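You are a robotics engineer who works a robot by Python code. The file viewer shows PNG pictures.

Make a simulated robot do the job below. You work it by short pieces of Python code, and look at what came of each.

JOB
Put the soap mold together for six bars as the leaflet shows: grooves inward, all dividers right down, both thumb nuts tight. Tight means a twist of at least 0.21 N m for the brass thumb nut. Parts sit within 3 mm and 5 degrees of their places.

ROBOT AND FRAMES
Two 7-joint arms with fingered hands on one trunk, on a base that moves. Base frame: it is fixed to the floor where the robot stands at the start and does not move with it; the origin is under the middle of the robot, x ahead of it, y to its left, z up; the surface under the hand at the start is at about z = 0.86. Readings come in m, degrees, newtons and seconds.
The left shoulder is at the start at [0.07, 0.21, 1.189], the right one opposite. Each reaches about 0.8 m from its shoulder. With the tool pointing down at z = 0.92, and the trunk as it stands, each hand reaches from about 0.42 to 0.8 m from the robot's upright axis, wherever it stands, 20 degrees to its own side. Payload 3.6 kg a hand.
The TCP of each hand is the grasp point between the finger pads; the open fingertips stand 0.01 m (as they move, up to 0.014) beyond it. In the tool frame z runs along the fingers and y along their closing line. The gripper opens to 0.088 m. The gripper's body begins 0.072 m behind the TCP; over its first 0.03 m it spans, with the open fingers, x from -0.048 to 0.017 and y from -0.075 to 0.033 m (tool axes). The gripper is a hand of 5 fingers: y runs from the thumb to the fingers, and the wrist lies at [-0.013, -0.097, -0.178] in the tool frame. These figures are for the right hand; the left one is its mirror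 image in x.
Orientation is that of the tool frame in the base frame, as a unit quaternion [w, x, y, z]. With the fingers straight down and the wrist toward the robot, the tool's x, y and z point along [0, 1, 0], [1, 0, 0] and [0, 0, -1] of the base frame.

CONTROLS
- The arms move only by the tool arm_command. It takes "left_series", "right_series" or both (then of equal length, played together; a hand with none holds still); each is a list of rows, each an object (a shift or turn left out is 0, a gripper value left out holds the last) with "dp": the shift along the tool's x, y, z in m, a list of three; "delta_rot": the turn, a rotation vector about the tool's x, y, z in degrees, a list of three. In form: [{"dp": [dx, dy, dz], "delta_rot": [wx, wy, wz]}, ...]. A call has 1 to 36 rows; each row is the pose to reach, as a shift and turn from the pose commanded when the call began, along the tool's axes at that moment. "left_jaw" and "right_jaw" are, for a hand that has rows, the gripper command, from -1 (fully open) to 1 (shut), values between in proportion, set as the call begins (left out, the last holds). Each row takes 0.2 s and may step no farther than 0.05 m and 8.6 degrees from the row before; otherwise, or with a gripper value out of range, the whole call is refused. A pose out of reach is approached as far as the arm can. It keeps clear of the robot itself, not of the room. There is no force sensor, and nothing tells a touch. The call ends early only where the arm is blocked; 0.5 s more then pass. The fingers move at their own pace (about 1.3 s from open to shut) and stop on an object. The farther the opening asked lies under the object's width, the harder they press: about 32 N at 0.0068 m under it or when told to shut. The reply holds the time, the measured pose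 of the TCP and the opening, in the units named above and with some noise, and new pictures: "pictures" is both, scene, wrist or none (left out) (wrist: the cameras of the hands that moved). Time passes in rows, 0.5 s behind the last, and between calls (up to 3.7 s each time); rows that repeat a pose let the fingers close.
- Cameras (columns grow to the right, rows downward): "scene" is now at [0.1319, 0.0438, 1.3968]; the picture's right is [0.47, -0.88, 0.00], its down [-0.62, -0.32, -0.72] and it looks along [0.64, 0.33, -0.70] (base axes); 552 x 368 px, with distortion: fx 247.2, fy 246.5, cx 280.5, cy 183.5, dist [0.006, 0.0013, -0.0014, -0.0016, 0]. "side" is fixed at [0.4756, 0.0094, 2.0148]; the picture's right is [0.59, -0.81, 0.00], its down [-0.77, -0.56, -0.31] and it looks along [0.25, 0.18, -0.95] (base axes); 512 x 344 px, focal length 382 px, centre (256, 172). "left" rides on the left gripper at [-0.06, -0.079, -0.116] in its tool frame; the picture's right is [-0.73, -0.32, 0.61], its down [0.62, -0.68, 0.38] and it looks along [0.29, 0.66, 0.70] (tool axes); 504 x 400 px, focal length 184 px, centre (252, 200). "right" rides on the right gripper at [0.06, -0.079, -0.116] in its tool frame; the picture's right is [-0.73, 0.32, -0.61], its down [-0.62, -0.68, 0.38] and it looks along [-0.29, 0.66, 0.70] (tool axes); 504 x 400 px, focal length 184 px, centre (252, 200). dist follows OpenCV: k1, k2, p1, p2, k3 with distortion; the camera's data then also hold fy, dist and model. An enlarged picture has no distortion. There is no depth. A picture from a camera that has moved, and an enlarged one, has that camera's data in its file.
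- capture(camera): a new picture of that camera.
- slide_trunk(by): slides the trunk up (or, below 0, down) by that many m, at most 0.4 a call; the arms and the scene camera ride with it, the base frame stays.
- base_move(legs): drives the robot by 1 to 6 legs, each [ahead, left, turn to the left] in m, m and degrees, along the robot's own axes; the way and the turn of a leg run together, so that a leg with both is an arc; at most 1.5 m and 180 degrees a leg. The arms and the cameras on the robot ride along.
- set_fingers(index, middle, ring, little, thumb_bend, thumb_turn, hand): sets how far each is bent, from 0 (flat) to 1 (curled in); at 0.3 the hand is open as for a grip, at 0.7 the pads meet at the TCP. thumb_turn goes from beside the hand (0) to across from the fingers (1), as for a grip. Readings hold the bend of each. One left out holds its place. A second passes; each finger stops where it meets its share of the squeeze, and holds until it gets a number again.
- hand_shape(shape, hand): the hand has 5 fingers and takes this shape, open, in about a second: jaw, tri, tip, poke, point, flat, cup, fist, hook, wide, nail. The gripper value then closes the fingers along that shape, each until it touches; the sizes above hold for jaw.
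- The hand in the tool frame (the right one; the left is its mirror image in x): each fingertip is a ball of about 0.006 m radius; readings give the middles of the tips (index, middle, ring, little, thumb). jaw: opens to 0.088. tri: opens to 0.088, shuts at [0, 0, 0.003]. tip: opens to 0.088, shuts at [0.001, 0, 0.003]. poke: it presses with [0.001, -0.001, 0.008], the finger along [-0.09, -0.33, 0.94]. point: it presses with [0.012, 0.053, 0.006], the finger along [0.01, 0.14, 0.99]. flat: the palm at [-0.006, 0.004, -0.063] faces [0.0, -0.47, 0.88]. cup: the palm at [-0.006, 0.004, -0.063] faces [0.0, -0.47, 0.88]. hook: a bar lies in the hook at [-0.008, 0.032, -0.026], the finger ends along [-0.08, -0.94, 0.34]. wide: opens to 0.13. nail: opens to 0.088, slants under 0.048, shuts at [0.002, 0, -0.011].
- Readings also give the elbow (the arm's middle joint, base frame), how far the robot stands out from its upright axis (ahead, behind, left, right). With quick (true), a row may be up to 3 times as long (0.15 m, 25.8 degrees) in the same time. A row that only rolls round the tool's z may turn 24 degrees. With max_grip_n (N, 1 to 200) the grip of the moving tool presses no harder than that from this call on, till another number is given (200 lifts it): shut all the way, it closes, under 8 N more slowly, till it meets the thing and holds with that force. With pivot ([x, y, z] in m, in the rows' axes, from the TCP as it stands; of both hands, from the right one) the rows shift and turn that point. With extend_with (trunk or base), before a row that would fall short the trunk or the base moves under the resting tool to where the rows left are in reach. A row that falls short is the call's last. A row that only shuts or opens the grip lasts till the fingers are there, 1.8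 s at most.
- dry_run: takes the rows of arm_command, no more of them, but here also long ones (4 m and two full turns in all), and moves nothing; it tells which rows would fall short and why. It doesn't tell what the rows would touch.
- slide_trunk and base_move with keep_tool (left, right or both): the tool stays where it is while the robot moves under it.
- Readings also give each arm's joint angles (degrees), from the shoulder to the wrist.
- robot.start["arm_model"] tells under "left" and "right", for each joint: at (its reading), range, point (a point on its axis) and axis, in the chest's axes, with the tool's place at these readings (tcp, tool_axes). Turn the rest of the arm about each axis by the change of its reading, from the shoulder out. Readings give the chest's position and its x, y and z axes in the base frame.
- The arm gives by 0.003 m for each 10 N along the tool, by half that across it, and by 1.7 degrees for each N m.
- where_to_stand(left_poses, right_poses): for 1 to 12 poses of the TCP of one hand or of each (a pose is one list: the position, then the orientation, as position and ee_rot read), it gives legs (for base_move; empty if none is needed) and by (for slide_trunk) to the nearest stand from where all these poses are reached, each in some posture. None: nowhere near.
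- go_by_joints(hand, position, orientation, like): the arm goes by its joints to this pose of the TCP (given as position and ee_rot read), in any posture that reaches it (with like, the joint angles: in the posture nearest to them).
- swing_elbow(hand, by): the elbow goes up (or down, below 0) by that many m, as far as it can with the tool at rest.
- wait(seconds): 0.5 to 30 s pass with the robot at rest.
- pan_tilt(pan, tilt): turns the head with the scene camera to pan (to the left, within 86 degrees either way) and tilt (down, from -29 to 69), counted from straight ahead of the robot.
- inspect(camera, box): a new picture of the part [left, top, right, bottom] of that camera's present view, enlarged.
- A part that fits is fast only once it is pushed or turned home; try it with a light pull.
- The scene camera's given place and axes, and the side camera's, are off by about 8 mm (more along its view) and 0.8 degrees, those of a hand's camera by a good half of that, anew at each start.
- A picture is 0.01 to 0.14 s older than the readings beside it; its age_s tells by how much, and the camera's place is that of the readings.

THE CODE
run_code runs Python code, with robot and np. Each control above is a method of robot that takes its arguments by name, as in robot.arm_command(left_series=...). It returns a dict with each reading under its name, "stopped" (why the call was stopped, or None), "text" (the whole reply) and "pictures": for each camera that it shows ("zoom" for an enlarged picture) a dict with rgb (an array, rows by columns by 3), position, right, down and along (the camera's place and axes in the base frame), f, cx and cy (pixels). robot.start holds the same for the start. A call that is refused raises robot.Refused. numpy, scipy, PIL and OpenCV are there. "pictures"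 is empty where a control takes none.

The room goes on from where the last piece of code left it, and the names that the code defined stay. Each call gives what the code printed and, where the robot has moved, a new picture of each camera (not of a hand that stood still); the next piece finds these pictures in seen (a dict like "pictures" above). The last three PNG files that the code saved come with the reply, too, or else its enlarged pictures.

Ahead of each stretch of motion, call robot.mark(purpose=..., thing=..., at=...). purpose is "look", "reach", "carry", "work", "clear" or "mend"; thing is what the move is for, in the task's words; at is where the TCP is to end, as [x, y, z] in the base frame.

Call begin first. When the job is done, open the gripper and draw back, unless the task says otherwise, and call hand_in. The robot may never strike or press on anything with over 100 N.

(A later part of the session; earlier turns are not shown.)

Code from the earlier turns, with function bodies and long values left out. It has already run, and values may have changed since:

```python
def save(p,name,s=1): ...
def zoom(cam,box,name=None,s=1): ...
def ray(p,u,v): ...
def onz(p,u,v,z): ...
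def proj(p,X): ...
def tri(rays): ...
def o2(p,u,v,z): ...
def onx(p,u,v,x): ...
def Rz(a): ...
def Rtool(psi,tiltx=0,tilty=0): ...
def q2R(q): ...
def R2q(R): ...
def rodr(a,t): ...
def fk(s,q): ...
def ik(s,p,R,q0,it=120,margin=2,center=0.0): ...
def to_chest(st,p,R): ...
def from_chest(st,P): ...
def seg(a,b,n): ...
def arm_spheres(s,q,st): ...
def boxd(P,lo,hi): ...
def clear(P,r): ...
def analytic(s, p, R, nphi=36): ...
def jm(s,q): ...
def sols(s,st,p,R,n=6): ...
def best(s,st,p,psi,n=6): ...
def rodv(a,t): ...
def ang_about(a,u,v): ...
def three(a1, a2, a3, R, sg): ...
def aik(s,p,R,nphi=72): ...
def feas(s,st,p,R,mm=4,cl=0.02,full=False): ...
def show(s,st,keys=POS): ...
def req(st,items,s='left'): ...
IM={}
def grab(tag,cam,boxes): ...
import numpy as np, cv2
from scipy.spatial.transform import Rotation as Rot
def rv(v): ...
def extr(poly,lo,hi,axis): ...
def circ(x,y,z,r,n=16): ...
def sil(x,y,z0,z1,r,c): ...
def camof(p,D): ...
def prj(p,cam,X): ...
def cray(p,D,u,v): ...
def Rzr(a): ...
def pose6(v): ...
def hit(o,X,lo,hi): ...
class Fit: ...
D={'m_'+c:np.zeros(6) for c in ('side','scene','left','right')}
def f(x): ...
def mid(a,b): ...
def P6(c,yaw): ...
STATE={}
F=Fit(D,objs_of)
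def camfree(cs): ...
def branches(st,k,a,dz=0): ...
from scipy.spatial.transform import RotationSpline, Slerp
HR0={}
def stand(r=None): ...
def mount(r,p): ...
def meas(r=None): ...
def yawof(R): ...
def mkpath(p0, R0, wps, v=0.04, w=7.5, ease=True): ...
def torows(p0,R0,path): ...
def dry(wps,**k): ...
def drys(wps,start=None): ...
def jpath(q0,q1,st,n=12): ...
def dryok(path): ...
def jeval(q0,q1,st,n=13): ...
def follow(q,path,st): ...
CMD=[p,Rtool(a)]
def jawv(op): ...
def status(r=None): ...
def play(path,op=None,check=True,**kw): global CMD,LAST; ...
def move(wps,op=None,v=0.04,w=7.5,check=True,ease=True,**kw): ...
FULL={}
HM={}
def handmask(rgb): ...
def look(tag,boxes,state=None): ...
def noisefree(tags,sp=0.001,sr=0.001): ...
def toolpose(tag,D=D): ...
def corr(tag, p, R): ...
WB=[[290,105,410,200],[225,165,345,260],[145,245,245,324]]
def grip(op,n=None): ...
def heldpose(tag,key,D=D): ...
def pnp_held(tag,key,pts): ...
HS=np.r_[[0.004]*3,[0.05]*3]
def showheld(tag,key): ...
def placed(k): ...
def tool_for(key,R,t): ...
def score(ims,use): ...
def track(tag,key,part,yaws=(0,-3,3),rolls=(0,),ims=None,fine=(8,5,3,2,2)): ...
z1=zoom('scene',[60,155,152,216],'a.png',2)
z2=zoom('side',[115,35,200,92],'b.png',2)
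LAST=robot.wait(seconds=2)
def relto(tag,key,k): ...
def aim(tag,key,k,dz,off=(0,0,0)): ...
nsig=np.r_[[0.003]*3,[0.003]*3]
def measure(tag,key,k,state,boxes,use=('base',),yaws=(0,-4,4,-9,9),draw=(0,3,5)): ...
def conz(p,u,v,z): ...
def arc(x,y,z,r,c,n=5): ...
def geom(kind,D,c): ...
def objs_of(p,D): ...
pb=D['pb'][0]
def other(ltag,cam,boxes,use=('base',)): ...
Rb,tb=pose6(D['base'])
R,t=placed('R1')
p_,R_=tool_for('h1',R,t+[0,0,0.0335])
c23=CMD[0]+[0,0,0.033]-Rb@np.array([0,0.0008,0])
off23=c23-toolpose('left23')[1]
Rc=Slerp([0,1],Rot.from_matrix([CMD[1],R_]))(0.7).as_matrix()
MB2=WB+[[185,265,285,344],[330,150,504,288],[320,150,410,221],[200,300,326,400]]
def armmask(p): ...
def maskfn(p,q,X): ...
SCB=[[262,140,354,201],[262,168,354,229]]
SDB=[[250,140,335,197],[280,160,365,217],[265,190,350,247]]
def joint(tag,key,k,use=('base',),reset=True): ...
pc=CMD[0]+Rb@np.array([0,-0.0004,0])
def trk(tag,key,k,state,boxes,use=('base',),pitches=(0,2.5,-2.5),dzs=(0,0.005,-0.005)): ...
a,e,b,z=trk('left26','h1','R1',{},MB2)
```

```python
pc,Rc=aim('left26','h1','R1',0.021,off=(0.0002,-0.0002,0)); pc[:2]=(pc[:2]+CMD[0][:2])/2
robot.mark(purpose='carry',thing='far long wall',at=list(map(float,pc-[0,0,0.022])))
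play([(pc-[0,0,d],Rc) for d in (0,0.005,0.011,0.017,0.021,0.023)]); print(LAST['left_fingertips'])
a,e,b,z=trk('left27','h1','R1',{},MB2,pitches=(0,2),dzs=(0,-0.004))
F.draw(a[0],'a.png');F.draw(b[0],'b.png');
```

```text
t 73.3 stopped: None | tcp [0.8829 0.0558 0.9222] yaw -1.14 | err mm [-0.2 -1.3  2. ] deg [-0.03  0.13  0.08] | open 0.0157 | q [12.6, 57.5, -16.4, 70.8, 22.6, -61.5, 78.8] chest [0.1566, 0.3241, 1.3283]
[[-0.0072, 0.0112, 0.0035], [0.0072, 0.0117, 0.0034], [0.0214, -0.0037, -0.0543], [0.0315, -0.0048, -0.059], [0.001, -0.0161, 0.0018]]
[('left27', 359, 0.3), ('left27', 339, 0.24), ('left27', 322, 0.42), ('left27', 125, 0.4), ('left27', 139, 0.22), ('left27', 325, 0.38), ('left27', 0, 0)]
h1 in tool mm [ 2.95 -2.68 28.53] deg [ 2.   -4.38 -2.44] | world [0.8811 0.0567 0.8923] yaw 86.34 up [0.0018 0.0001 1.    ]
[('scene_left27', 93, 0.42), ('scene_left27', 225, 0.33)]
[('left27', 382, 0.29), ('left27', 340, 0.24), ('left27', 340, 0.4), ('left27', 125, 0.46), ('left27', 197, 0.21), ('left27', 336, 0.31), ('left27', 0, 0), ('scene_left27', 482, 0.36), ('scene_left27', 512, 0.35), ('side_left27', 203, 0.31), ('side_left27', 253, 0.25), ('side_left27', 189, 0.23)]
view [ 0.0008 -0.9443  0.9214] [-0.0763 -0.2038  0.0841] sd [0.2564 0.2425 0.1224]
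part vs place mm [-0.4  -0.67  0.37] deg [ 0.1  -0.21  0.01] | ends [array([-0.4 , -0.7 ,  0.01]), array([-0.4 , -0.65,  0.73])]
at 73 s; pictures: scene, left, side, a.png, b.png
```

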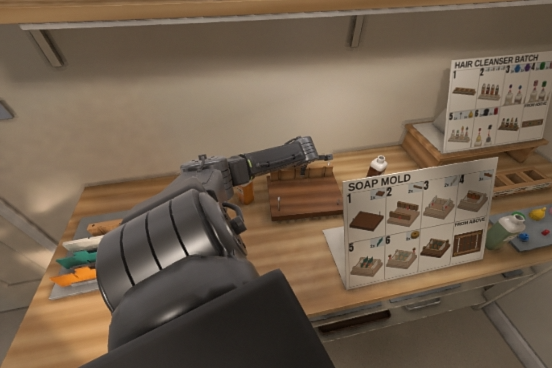

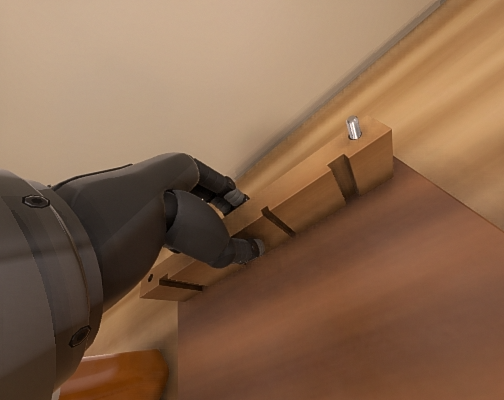

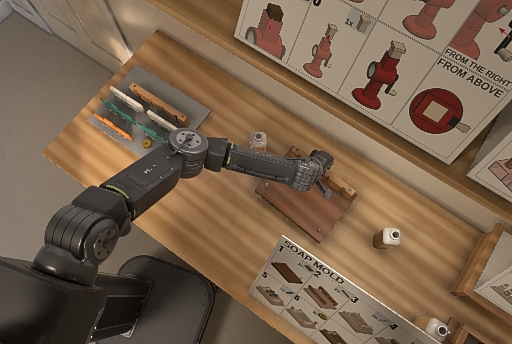

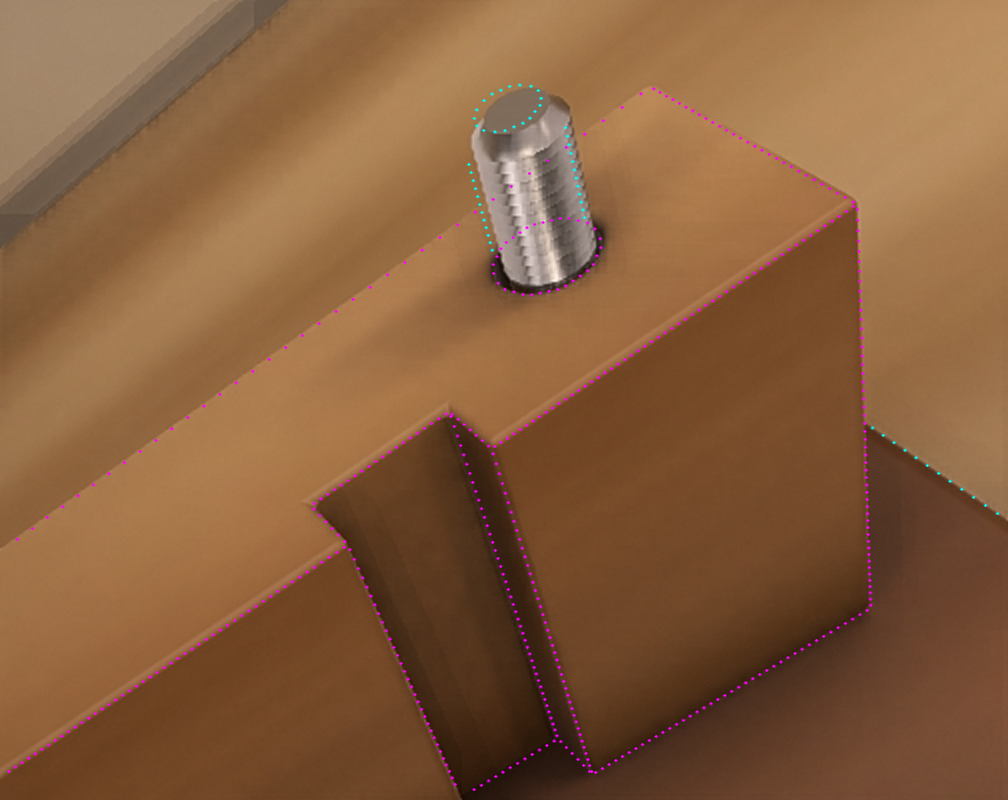

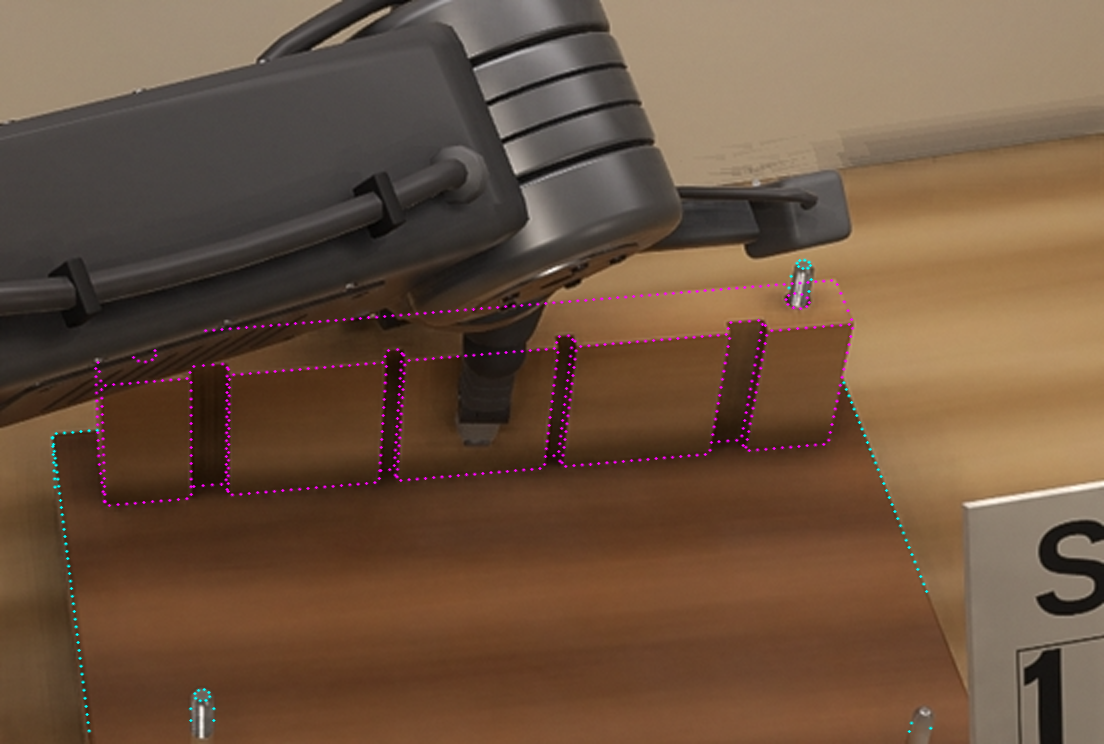

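```python
D['in_R1']=np.array([-0.0002,-(pb-0.002)-0.0003,0,0,0,0.])
st=stand(); R,t=placed('R2'); M2=t+[0,0,0.033]; print(M2,st)
def virt(p,psi,st2):
    pc_,Rc_=to_chest(st2,p,Rtool(psi)); return from_chest(st,pc_),Rz(st[2])@Rc_
g2=np.array([D['R2'][0],D['R2'][1],0.903])
pre=[(CMD[0]+[0,0,0.10],CMD[1]),((0.83,0.33,1.06),Rtool(-20)),(g2+[0,0,0.08],Rtool(2.3)),(g2,Rtool(2.3)),(g2+[0,0,0.07],Rtool(2.3))]
print(dryok(pre)[:100])
for st2 in [(0.157,y,h,z) for h in (-73,-85) for y in (0.06,0.14,0.2) for z in (1.328,1.38)]:
    hp,hR=virt(M2+[0,0,0.11],-183.6,st2); yv=yawof(hR); yv=yv-360 if yv>0 else yv
    mids=[(g2+[0,0,0.07]+(hp-g2-[0,0,0.07])*s+[0,0,0.03*np.sin(np.pi*s)],Rtool(2.3+(yv-2.3)*s)) for s in (0.17,0.33,0.5,0.67,0.83,1)]
    print(st2,np.round(hp,3),round(yv),feas('left',st2,M2,Rtool(-183.6)).__round__(),dryok(pre+mids+[virt(M2+[0,0,0.05],-183.6,st2),virt(M2,-183.6,st2)])[:130])
```

```text
[0.7418 0.0662 0.9249] (0.1566, 0.3241, -72.99836997453424, 1.3283)
every row is in reach
(0.157, 0.06, -73, 1.328) [0.741 0.33  1.035] -184 17 row 11, 12, 13 (row 11: joint 6, 7 at its end (1 is at the shoulder); short by 0.013 m and 84.0 degrees; another posture of the ar
(0.157, 0.06, -73, 1.38) [0.741 0.33  0.983] -184 14 row 11, 12, 13 (row 11: joint 6, 7 at its end (1 is at the shoulder); short by 0.015 m and 87.0 degrees; another posture of the ar
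(0.157, 0.14, -73, 1.328) [0.741 0.25  1.035] -184 6 every row is in reach
(0.157, 0.14, -73, 1.38) [0.741 0.25  0.983] -184 12 every row is in reach
(0.157, 0.2, -73, 1.328) [0.741 0.19  1.035] -184 8 every row is in reach
(0.157, 0.2, -73, 1.38) [0.741 0.19  0.983] -184 10 every row is in reach
(0.157, 0.06, -85, 1.328) [0.727 0.452 1.035] -172 17 every row is in reach
(0.157, 0.06, -85, 1.38) [0.727 0.452 0.983] -172 16 every row is in reach
(0.157, 0.14, -85, 1.328) [0.744 0.374 1.035] -172 16 every row is in reach
(0.157, 0.14, -85, 1.38) [0.744 0.374 0.983] -172 15 every row is in reach
(0.157, 0.2, -85, 1.328) [0.756 0.315 1.035] -172 13 every row is in reach
(0.157, 0.2, -85, 1.38) [0.756 0.315 0.983] -172 13 every row is in reach
at 73 s; pictures: scene, side
```

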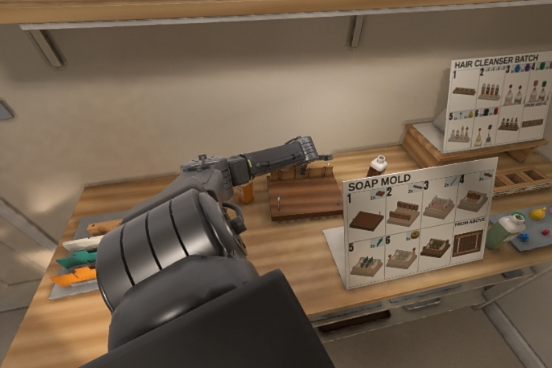

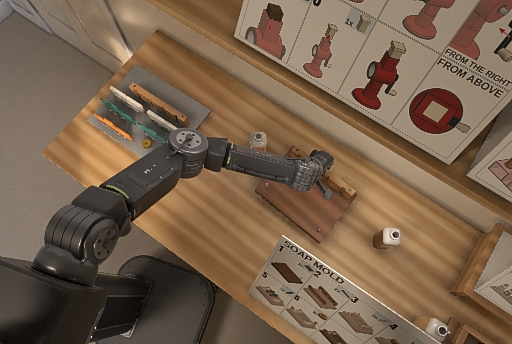

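```python
Rt,tt=toolpose('left9')
for nm,u1,u2 in [('thumb IP disc',(618,560),(432,541)),('index DIP',(728,376),(636,387)),('index PIP',(701,305),(630,335))]:
    X,er=tri([cray(z1,D,u1[0]/2+7,u1[1]/2+3.5),cray(z2,D,u2[0]/2+1,u2[1]/2+5)]); print(nm,Rt.T@(X-tt),er)
robot.mark(purpose='clear',thing='far long wall',at=list(map(float,CMD[0]+[0,0,0.1])))
play([(CMD[0]+[0,0,0.0015],CMD[1])],op=0.032,check=False)
p0=CMD[0].copy(); yw=np.degrees(D['R2'][3])-90; g2=np.array([D['R2'][0],D['R2'][1],0.904])
robot.mark(purpose='reach',thing='near long wall',at=list(map(float,g2)))
move([(p0+[0,0,0.05],CMD[1]),((0.86,0.13,1.04),Rtool(-12)),((0.82,0.33,1.05),Rtool(-20)),((0.785,0.55,1.0),Rtool(-3)),(g2+[0,0,0.05],Rtool(yw))])
ST={'R1':'mold'}
a=look('left28',WB+[[195,280,345,400],[330,190,504,328]],ST)
F.run(a,{'n_left28':(np.zeros(6),nsig)},use=['R2','W1','W2','G1','G2','tray'],rads=(14,10,6,4,2,2)); print(toolpose('left28')[1]); F.draw(FULL['left28'],'a.png')
STATE['side3']=dict(ST); s3=grab('side3','side',SDB)
F.run(s3,{'in_R1':(None,[.001,.001,0.002,.005,0.01,0.01])},use=['R1'],rads=(4,2,2)); print(D['in_R1']); F.draw(s3[1],'b.png');
```

```text
thumb IP disc [-0.0092 -0.038  -0.0177] [np.float64(0.0015644287230462462), np.float64(0.001564428723045951)]
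index DIP [-0.0136  0.0317 -0.0071] [np.float64(0.0003667834997298451), np.float64(0.0003667834997299685)]
index PIP [-0.0161  0.0342 -0.0299] [np.float64(0.0005188251390812952), np.float64(0.0005188251390816524)]
t 74.3 stopped: None | tcp [0.8831 0.0561 0.9221] yaw -1.14 | err mm [-0.  -1.   0.4] deg [-0.03  0.13  0.08] | open 0.0285 | q [12.5, 57.6, -16.4, 71.1, 22.5, -61.7, 78.9] chest [0.1582, 0.3237, 1.3284]
t 79.9 stopped: None | tcp [0.7706 0.6126 0.954 ] yaw 1.94 | err mm [-1.1 -0.6 -0. ] deg [ 0.24 -0.08 -0.31] | open 0.0313 | q [76.3, 144.2, -137.9, 89.8, -3.1, -3.7, 116.9] chest [0.1567, 0.3259, 1.3286]
[('left28', 223, 0.27), ('left28', 310, 0.22), ('left28', 284, 0.37), ('left28', 547, 0.45), ('left28', 405, 0.4)]
[0.7719 0.6118 0.9536]
[('side3', 270, 0.11), ('side3', 293, 0.1), ('side3', 41, 0.27)]
[-0.0008 -0.0705  0.0011 -0.0004  0.0006 -0.    ]
at 80 s; pictures: scene, left, side, a.png, b.png
```

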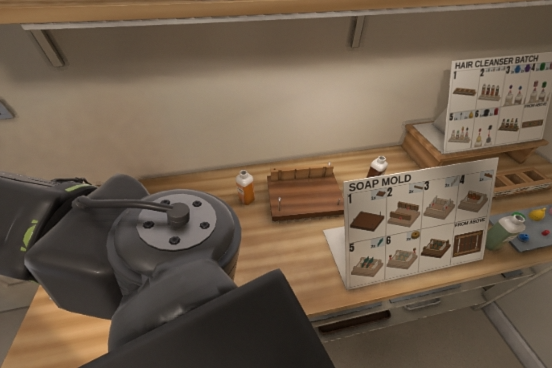

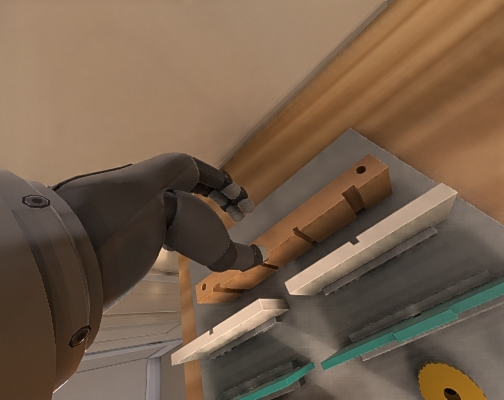

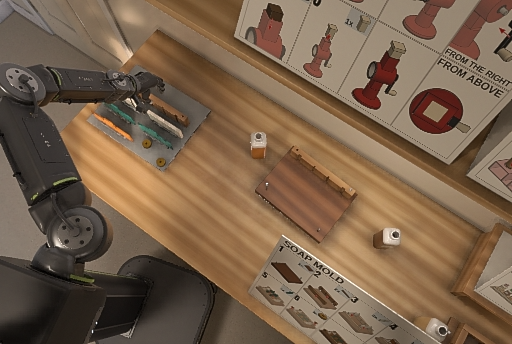

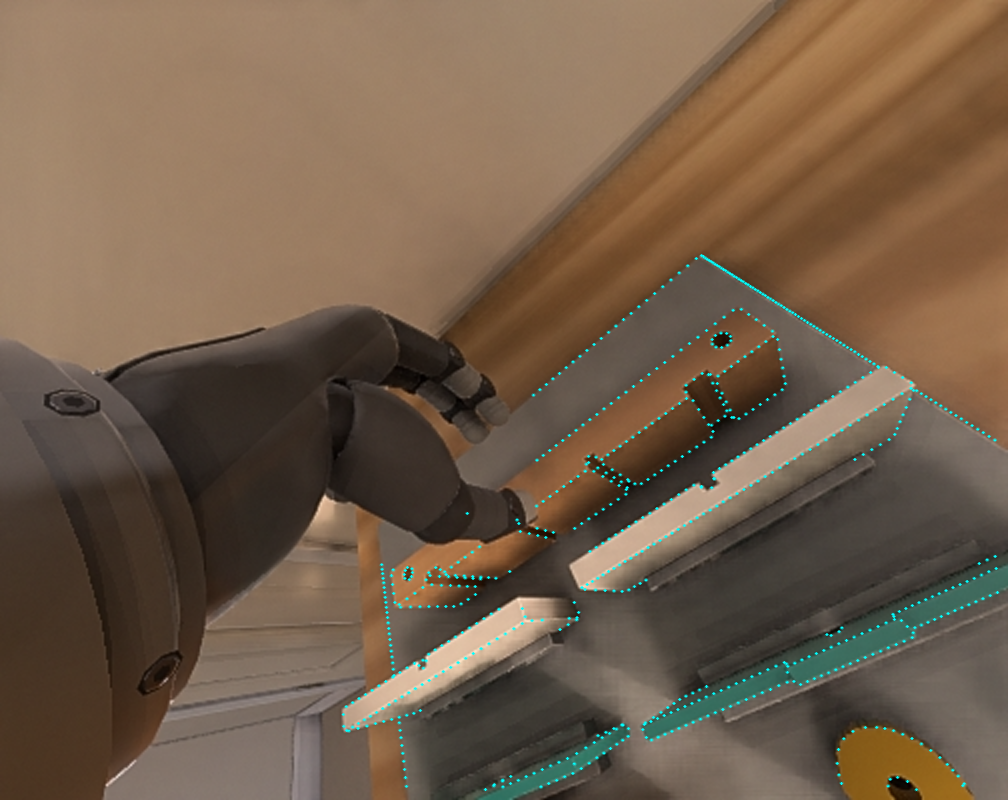

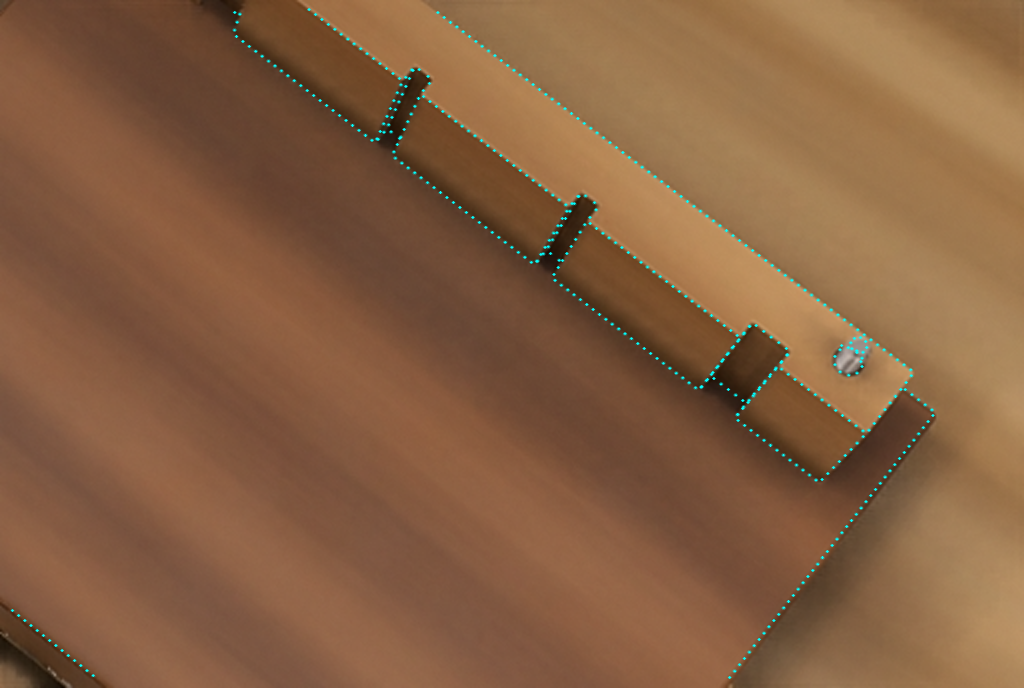

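```python
print(LAST['left_elbow']); st=stand()
g2=np.array([D['R2'][0]+0.0015,D['R2'][1],0.906])
pre=[(g2,Rtool(2.3)),(g2+[0,0,0.07],Rtool(2.3))]
print(dryok(pre)[:100])
def halfturn(st2,zh=0.12,n=8,lead=0.0):
    hp,hR=virt(M2+[0,0,zh],-183.6,st2); yv=yawof(hR); yv=yv-360 if yv>0 else yv
    u=g2+[0,0,0.07]
    return [(u+(hp-u)*min(1,s*(1+lead))+[0,0,0.02*np.sin(np.pi*s)],Rtool(2.3+(yv-2.3)*s)) for s in np.linspace(0,1,n+1)[1:]],hp,yv
for st2 in [(0.157,y,h,1.328) for h in (-73,-85) for y in (0.1,0.14,0.2)]:
    for lead in (0,0.7):
        mids,hp,yv=halfturn(st2,lead=lead)
        print(st2,lead,np.round(hp,3),round(yv),dryok(pre+mids+[virt(M2+[0,0,0.05],-183.6,st2),virt(M2,-183.6,st2)])[:130])
```

```text
[0.4908, 0.6031, 1.3644]
every row is in reach
(0.157, 0.1, -73, 1.328) 0 [0.742 0.292 1.046] -184 row 10, 11, 12 (row 10: joint 5, 7 at its end (1 is at the shoulder); short by 0.005 m and 26.0 degrees; another posture of the ar
(0.157, 0.1, -73, 1.328) 0.7 [0.742 0.292 1.046] -184 row 10, 11, 12 (row 10: joint 5, 7 at its end (1 is at the shoulder); short by 0.002 m and 26.0 degrees; another posture of the ar
(0.157, 0.14, -73, 1.328) 0 [0.742 0.252 1.046] -184 row 10, 11, 12 (row 10: joint 5, 7 at its end (1 is at the shoulder); short by 0.006 m and 31.0 degrees; another posture of the ar
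(0.157, 0.14, -73, 1.328) 0.7 [0.742 0.252 1.046] -184 row 10, 11, 12 (row 10: joint 5, 7 at its end (1 is at the shoulder); short by 0.001 m and 32.0 degrees; another posture of the ar
(0.157, 0.2, -73, 1.328) 0 [0.742 0.192 1.046] -184 row 10, 11, 12 (row 10: joint 5, 7 at its end (1 is at the shoulder); short by 0.007 m and 40.0 degrees; another posture of the ar
(0.157, 0.2, -73, 1.328) 0.7 [0.742 0.192 1.046] -184 row 10, 11, 12 (row 10: joint 5, 7 at its end (1 is at the shoulder); short by 0.002 m and 40.0 degrees; another posture of the ar
(0.157, 0.1, -85, 1.328) 0 [0.736 0.415 1.046] -172 every row is in reach
(0.157, 0.1, -85, 1.328) 0.7 [0.736 0.415 1.046] -172 every row is in reach
(0.157, 0.14, -85, 1.328) 0 [0.744 0.375 1.046] -172 every row is in reach
(0.157, 0.14, -85, 1.328) 0.7 [0.744 0.375 1.046] -172 every row is in reach
(0.157, 0.2, -85, 1.328) 0 [0.757 0.317 1.046] -172 every row is in reach
(0.157, 0.2, -85, 1.328) 0.7 [0.757 0.317 1.046] -172 every row is in reach
at 80 s; pictures: scene, side
```

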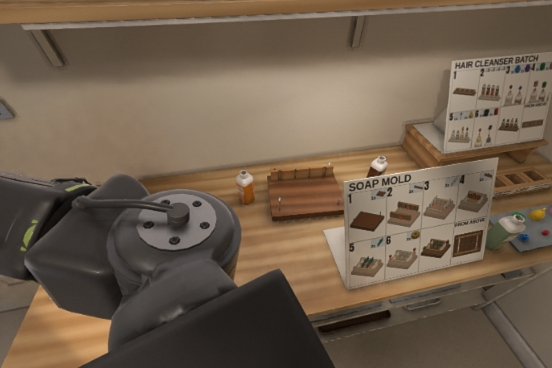

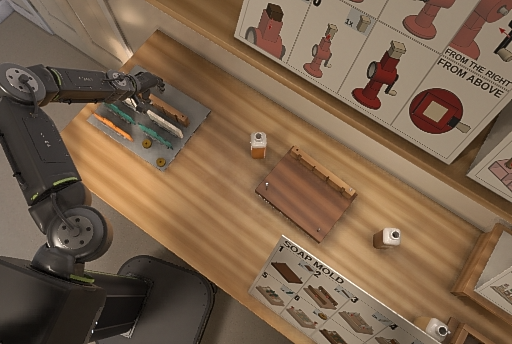

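```python
pc,Rc=corr('left28',g2,Rtool(yw)); print(pc)
move([((pc[0],pc[1],0.93),Rc),(pc,Rc)],v=0.02)
grip(0.011); print(LAST['left_fingertips'],LAST['left_bend'])
robot.mark(purpose='carry',thing='near long wall',at=list(map(float,M2)))
move([(CMD[0]+[0,0,0.008],CMD[1])]); print(LAST['left_fingertips'],LAST['left_bend'])
HR0['h2']=np.diag([1,-1,-1.]); D['h2']=np.array([0,-0.001,0.036,0,0,0.])
a=look('left29',WB+[[195,280,345,400],[330,190,504,328]],{**ST,'R2':'h2'}); track('left29','h2','R2',yaws=(0,-4,4))
F.run(a,{'n_left29':(np.zeros(6),nsig)},use=['W1','W2','G1','G2','tray'],rads=(10,6,4,2,2)); showheld('left29','h2'); F.draw(FULL['left29'],'a.png');
```

```text
[0.773  0.6145 0.9064]
t 81.1 stopped: None | tcp [0.7728 0.6131 0.9095] yaw 2.11 | err mm [-0.2 -1.4  3.1] deg [-0.19 -0.01 -0.25] | open 0.0313 | q [86.8, 143.0, -143.6, 82.0, -4.5, -2.7, 114.2] chest [0.1568, 0.3259, 1.3286]
t 82.5 stopped: None | tcp [0.7728 0.6133 0.9093] yaw 2.11 | err mm [-0.2 -1.2  2.9] deg [-0.03 -0.01 -0.25] | open 0.0114 | q [86.8, 143.0, -143.6, 82.0, -4.4, -2.9, 114.2] chest [0.1569, 0.326, 1.3286]
[[-0.0133, 0.0098, 0.0014], [0.0049, 0.0118, 0.0013], [0.0207, -0.0059, -0.0514], [0.0301, -0.0057, -0.0559], [-0.001, -0.0152, 0.0023]] [0.65, 0.65, 0.99, 1.0, 0.61, 1.0]
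t 83.4 stopped: None | tcp [0.7734 0.6133 0.9155] yaw 2.11 | err mm [ 0.4 -1.2  1.1] deg [-0.03 -0.01 -0.25] | open 0.0162 | q [85.2, 143.1, -142.8, 83.1, -4.0, -2.8, 114.4] chest [0.1569, 0.326, 1.3286]
[[-0.0061, 0.0116, 0.0022], [0.0065, 0.0122, 0.0026], [0.021, -0.0047, -0.0543], [0.0311, -0.0042, -0.0594], [-0.001, -0.0152, 0.0023]] [0.65, 0.65, 1.0, 1.0, 0.61, 1.0]
[('left29', 353, 0.19), ('left29', 304, 0.17), ('left29', 312, 0.4), ('left29', 74, 0.15), ('left29', 22, 0.08)]
h2 in tool mm [ 1.14 -1.55 37.35] deg [ 1.74 -2.79  1.93] | world [0.7729 0.6135 0.8782] yaw 94.08 up [ 0.0343 -0.0403  0.9986]
[('left29', 104, 0.11), ('left29', 81, 0.16), ('left29', 96, 0.27), ('left29', 314, 0.35), ('left29', 194, 0.3)]
h2 in tool mm [ 1.14 -1.55 37.35] deg [ 1.74 -2.79  1.93] | world [0.7728 0.6141 0.8775] yaw 93.98 up [ 0.0341 -0.0419  0.9985]
at 83 s; pictures: scene, left, side, a.png
```

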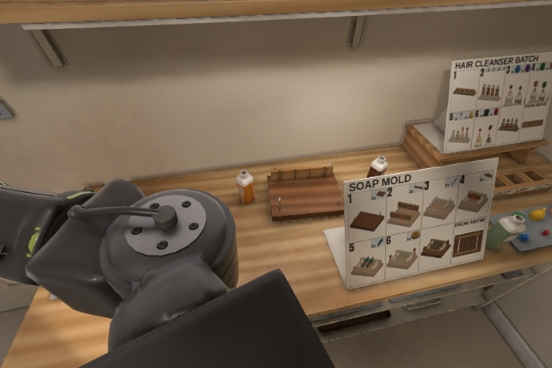

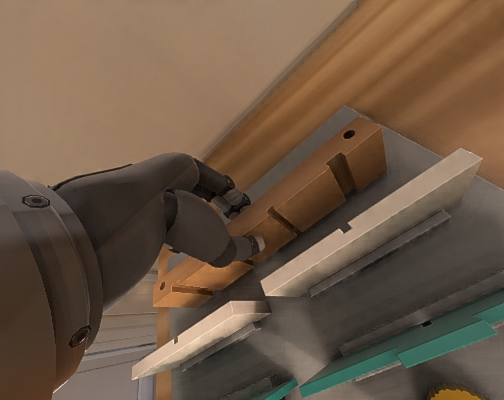

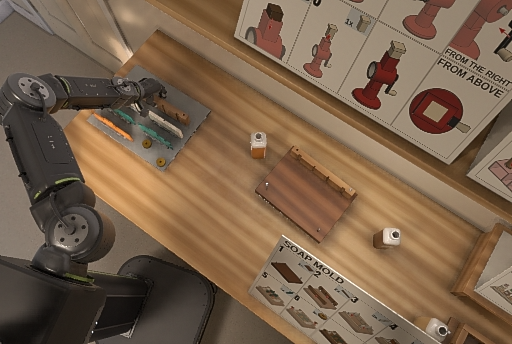

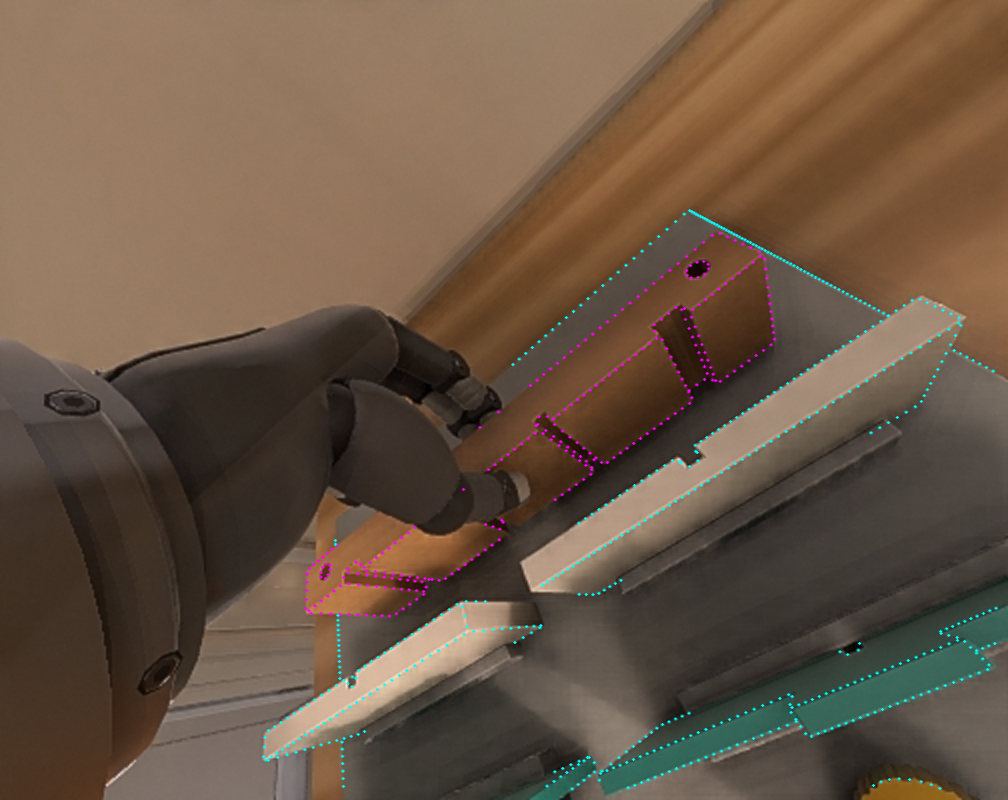

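```python
st=stand(); ST2=(0.16,0.14,-85,st[3])
hp,hR=virt(M2+[0,0,0.125],-185.5,ST2); yv=yawof(hR); yv=yv-360 if yv>0 else yv; print(hp,yv)
p0=CMD[0].copy()
wps=[(p0+[0,0,0.06],CMD[1]),((0.768,0.56,1.005),Rtool(-35)),((0.758,0.47,1.03),Rtool(-90)),((0.75,0.41,1.045),Rtool(-135)),(hp,hR)]
path=mkpath(*CMD,wps,v=0.025,w=6.5); print(len(path))
ok=dryok(path+[virt(M2+[0,0,0.05],-185.5,ST2),virt(M2,-185.5,ST2)]); print(ok[:200])
q,e=np.array(LAST['left_joint angles']),0; mn=[]
for p_,R_ in path:
    q,e=ik('left',*to_chest(st,p_,R_),q,it=30); mn.append(clear(*arm_spheres('left',q,st)))
print(min(mn),np.round(q))
```

```text
[0.7414 0.3749 1.0499] -173.49289098018045
31
every row is in reach
(np.float64(0.050813118429917495), 'shelf') [ 38. 116. -89.  86. -36.  79.  27.]
at 83 s; pictures: scene, side
```

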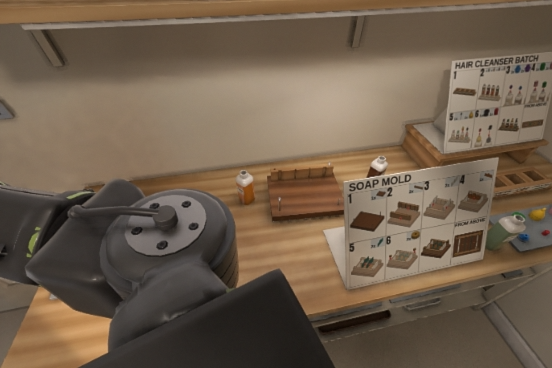

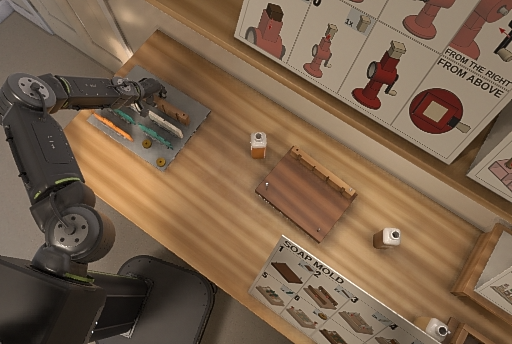

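```python
play(path); print(LAST['left_fingertips'],LAST['left_elbow'])
a=look('left30',WB+[[195,280,345,400],[330,190,504,328]],{**ST,'R2':'h2'}); track('left30','h2','R2',yaws=(0,-4,4,-9,9)); F.draw(FULL['left30'],'a.png');
```

```text
t 91.1 stopped: None | tcp [0.7429 0.3749 1.0499] yaw -173.35 | err mm [ 1.5  0.  -0. ] deg [-0.01  0.16  0.14] | open 0.0131 | q [33.9, 116.3, -87.5, 86.6, -34.0, 78.0, 25.7] chest [0.158, 0.3251, 1.3288]
[[-0.007, 0.0128, 0.0024], [0.0068, 0.0121, 0.0032], [0.021, -0.0047, -0.0543], [0.0311, -0.0042, -0.0594], [0.0007, -0.015, 0.0033]] [0.6312, 0.4589, 1.4198]
[('left30', 336, 0.41), ('left30', 328, 0.25), ('left30', 342, 0.33), ('left30', 67, 0.27), ('left30', 39, 0.19)]
h2 in tool mm [ 1.24 -2.28 38.13] deg [ 1.99 -2.86 -0.42] | world [0.7463 0.3742 1.0113] yaw -83.63 up [-0.0409  0.0427  0.9982]
at 91 s; pictures: scene, left, side, a.png
```

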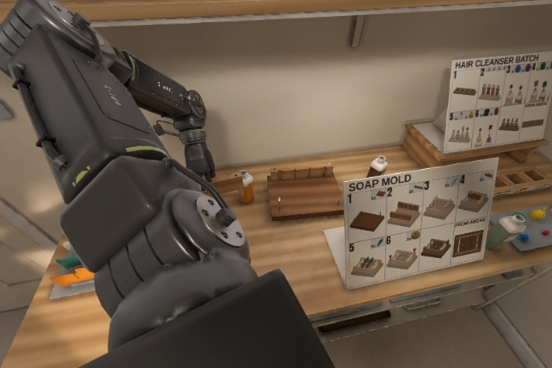

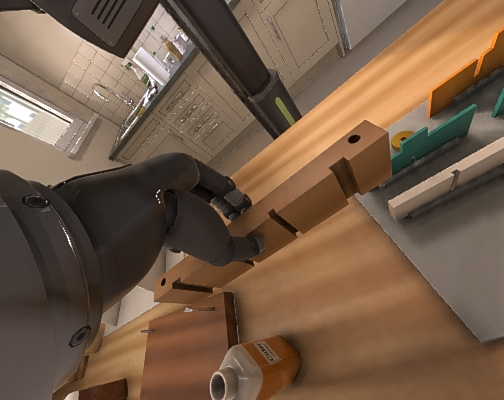

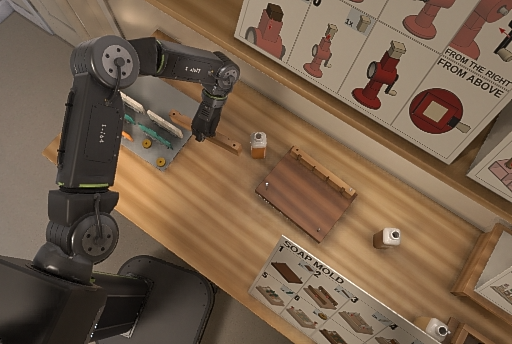

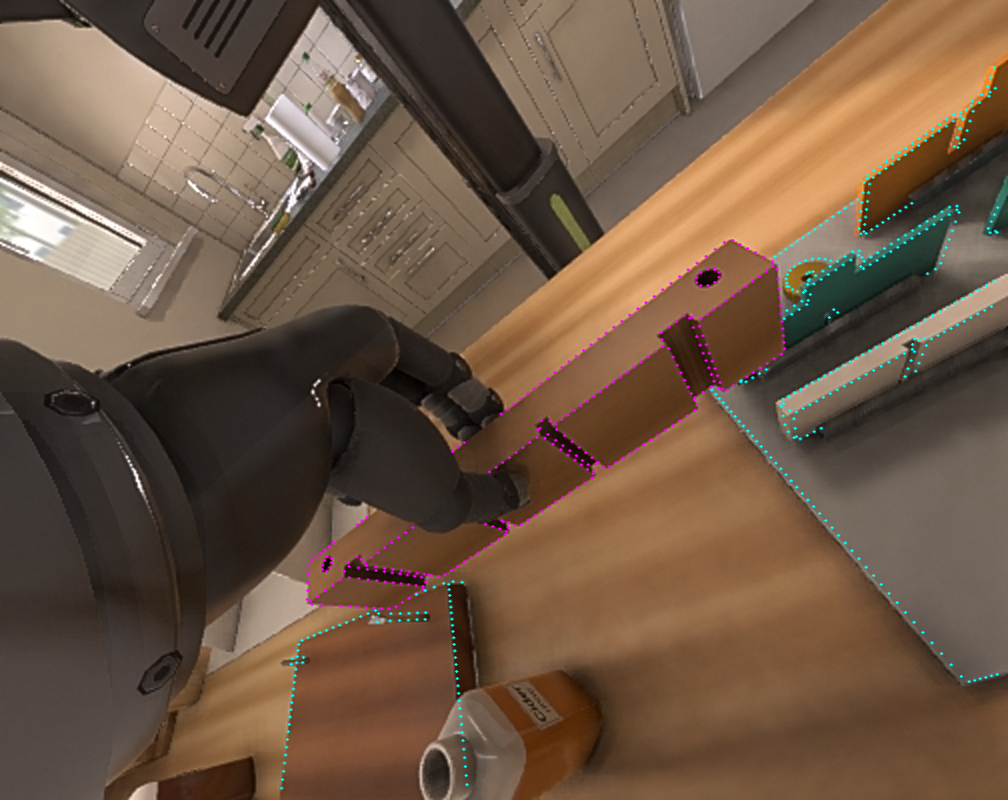

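```python
def rebase(r):
    global LAST,CMD
    s0=stand(); LAST=r; s1=stand(); pc_,Rc_=to_chest(s0,*CMD); pm,Rm=meas()
    CMD=[from_chest(s1,pc_),Rz(s1[2])@Rc_]; status(); print('stand',np.round(s1,3))
    CMD=[(CMD[0]+pm)/2 if np.linalg.norm(CMD[0]-pm)<0.004 else pm,CMD[1]]
rebase(robot.base_move(legs=[[0.181,-0.04,-11.6]]))
a=look('left31',WB+[[195,280,345,400],[330,190,504,328],[300,150,410,237]],{**ST,'R2':'h2'}); track('left31','h2','R2',yaws=(0,-4,4))
F.run(a,{'n_left31':(np.zeros(6),nsig)},use=['base','R1'],rads=(14,10,6,4,2,2)); print(D['n_left31'][:3]*1000); relto('left31','h2','R2'); F.draw(FULL['left31'],'a.png');
```

```text
t 93.7 stopped: None | tcp [0.7371 0.0693 1.0502] yaw 175.06 | err mm [ 3.1 -0.9  1.2] deg [0.08 0.08 0.21] | open 0.0136 | q [33.9, 116.2, -87.5, 86.6, -34.0, 78.0, 25.8] chest [0.1526, 0.1393, 1.3279]
stand [  0.153   0.139 -84.653   1.328]
[('left31', 345, 0.25), ('left31', 299, 0.16), ('left31', 329, 0.34), ('left31', 61, 0.2), ('left31', 42, 0.1), ('left31', 312, 0.21)]
h2 in tool mm [ 0.93 -2.48 38.18] deg [ 1.82 -2.01 -1.15] | world [0.7405 0.0679 1.0116] yaw -95.99 up [-0.0253  0.0358  0.999 ]
[('left31', 5, 0.13), ('left31', 51, 0.04), ('left31', 0, 0), ('left31', 121, 0.11), ('left31', 164, 0.12), ('left31', 129, 0.08)]
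[ 2.7876 -2.1375 -0.4374]
part vs place mm [ -5.02  -1.53 119.12] deg [ 1.65 -1.95 -2.37] | ends [array([ -4.88,   2.58, 115.83]), array([ -5.16,  -5.63, 122.4 ])]
at 94 s; pictures: scene, right, left, side, a.png
```

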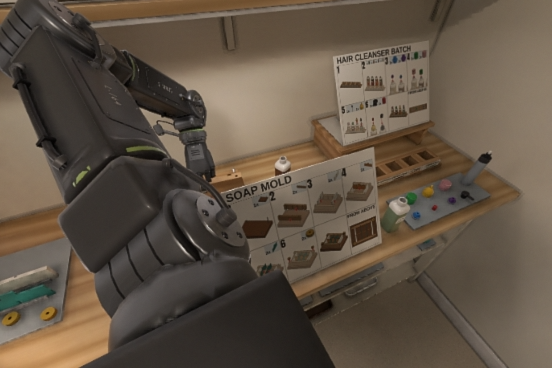

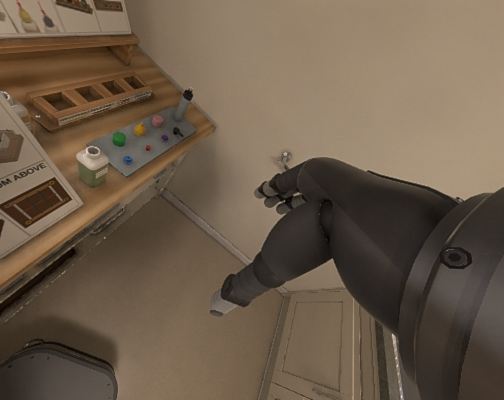

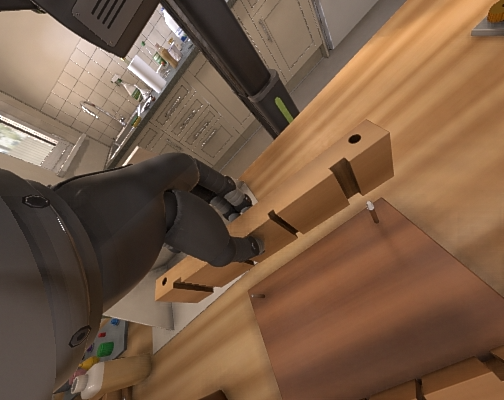

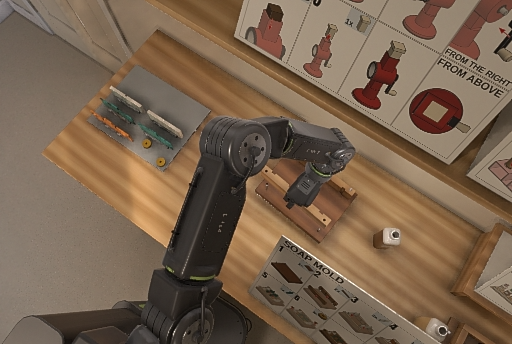

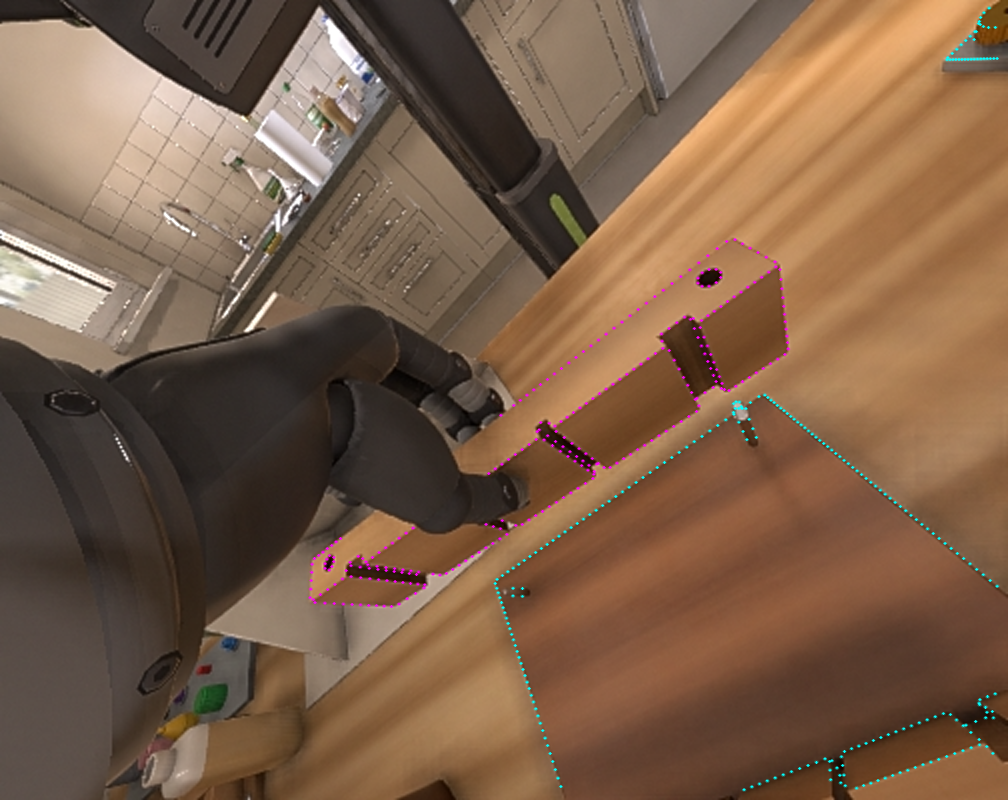

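```python
pc,Rc=aim('left31','h2','R2',0.0715); print(pc,yawof(Rc))
move([(pc+[0,0,0.01],Rc),(pc,Rc)],v=0.015,w=2); print(LAST['left_fingertips'])
def trk(tag,key,k,state,boxes,use=('base',),starts=((0,0,0),),scb=None,sdb=None):
    a=look(tag,boxes,{**state,k:key}); x0=D[key].copy(); best=None
    for dp,dy,dz in starts:
        D[key]=x0.copy(); D[key][4]+=np.radians(dp); D[key][5]+=np.radians(dy); D[key][2]+=dz
        F.run([FULL[tag]],{key:(None,HS)},rads=(6,4,2),use=['H'+k],verbose=False); sc=score([FULL[tag]],['H'+k])
        if best is None or sc>best[0]: best=(sc,D[key].copy())
    D[key]=best[1]; F.run(a,{key:(None,HS)},rads=(8,5,3,2),use=['H'+k],verbose=False); showheld(tag,key)
    # view pose: start from the last solved offset
    D['n_'+tag]=NPREV[0].copy(); pr=(NPREV[0].copy(),np.r_[[0.002]*3,[0.002]*3])
    F.run([FULL[tag]],{'n_'+tag:pr},use=list(use),rads=(4,3,2),verbose=False)
    b=other(tag,'scene',scb,use) if scb else []; z=other(tag,'side',sdb) if sdb else []
    free={'n_'+tag:pr,key:(None,HS)}
    if b: free['n_scene_'+tag]=(np.zeros(6),np.r_[[0.001]*3,[0.002]*3])
    if z: free['n_side_'+tag]=(np.zeros(6),np.r_[[0.0004]*3,[0.0002]*3])
    F.run(a+b+z,free,use=list(use)+['H'+k],rads=(8,5,3,2,2))
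    print('view',D['n_'+tag][:3]*1000,np.degrees(D['n_'+tag][3:]),'sd',F.sd['n_'+tag][:3]*1000); NPREV[0]=D['n_'+tag].copy(); NPREV[0][3:]*=0.5
    return a,relto(tag,key,k),b,z
NPREV=[D['n_left31'].copy()]
ST3=((0,0,0),(2.5,0,0),(-2.5,0,0),(0,3,0),(0,-3,0))
MB3=WB+[[195,255,295,334],[330,170,504,308],[320,150,410,221],[215,300,341,400]]
SDB2=[[250,160,335,217],[265,190,350,247],[280,160,365,217]]
a,e,b,z=trk('left32','h2','R2',ST,MB3,use=('base','R1'),starts=ST3,sdb=SDB2)
F.draw(a[3],'a.png');F.draw(a[5],'b.png');F.draw(z[1],'c.png');
```

```text
[0.7378 0.0632 1.0021] 177.24941576628842
t 95.3 stopped: None | tcp [0.7388 0.0618 0.9998] yaw 177.51 | err mm [ 1.  -1.4 -2.3] deg [-0.12 -0.08  0.27] | open 0.0136 | q [30.0, 107.7, -89.1, 79.3, -30.5, 75.7, 24.8] chest [0.154, 0.1381, 1.3279]
[[-0.0061, 0.0118, 0.0031], [0.0073, 0.0118, 0.0032], [0.021, -0.0047, -0.0543], [0.0311, -0.0042, -0.0594], [0.0007, -0.0163, 0.0031]]
h2 in tool mm [ 1.   -2.42 38.18] deg [ 1.81 -2.04 -0.61] | world [0.7423 0.0629 0.9627] yaw -93.01 up [-0.0023  0.0031  1.    ]
[('left32', 411, 0.27), ('left32', 362, 0.31), ('left32', 409, 0.36), ('left32', 265, 0.24), ('left32', 240, 0.15), ('left32', 433, 0.36), ('left32', 79, 0.06), ('side_left32', 223, 0.19), ('side_left32', 361, 0.22), ('side_left32', 308, 0.23)]
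view [ 1.806  -0.5847 -1.1815] [ 0.1423 -0.0728 -0.0788] sd [0.2217 0.1783 0.0848]
part vs place mm [ 1.15  1.13 71.01] deg [-0.06 -0.12  0.58] | ends [array([ 1.16,  0.15, 70.81]), array([ 1.15,  2.12, 71.21])]
at 95 s; pictures: scene, left, side, a.png, b.png, c.png
```

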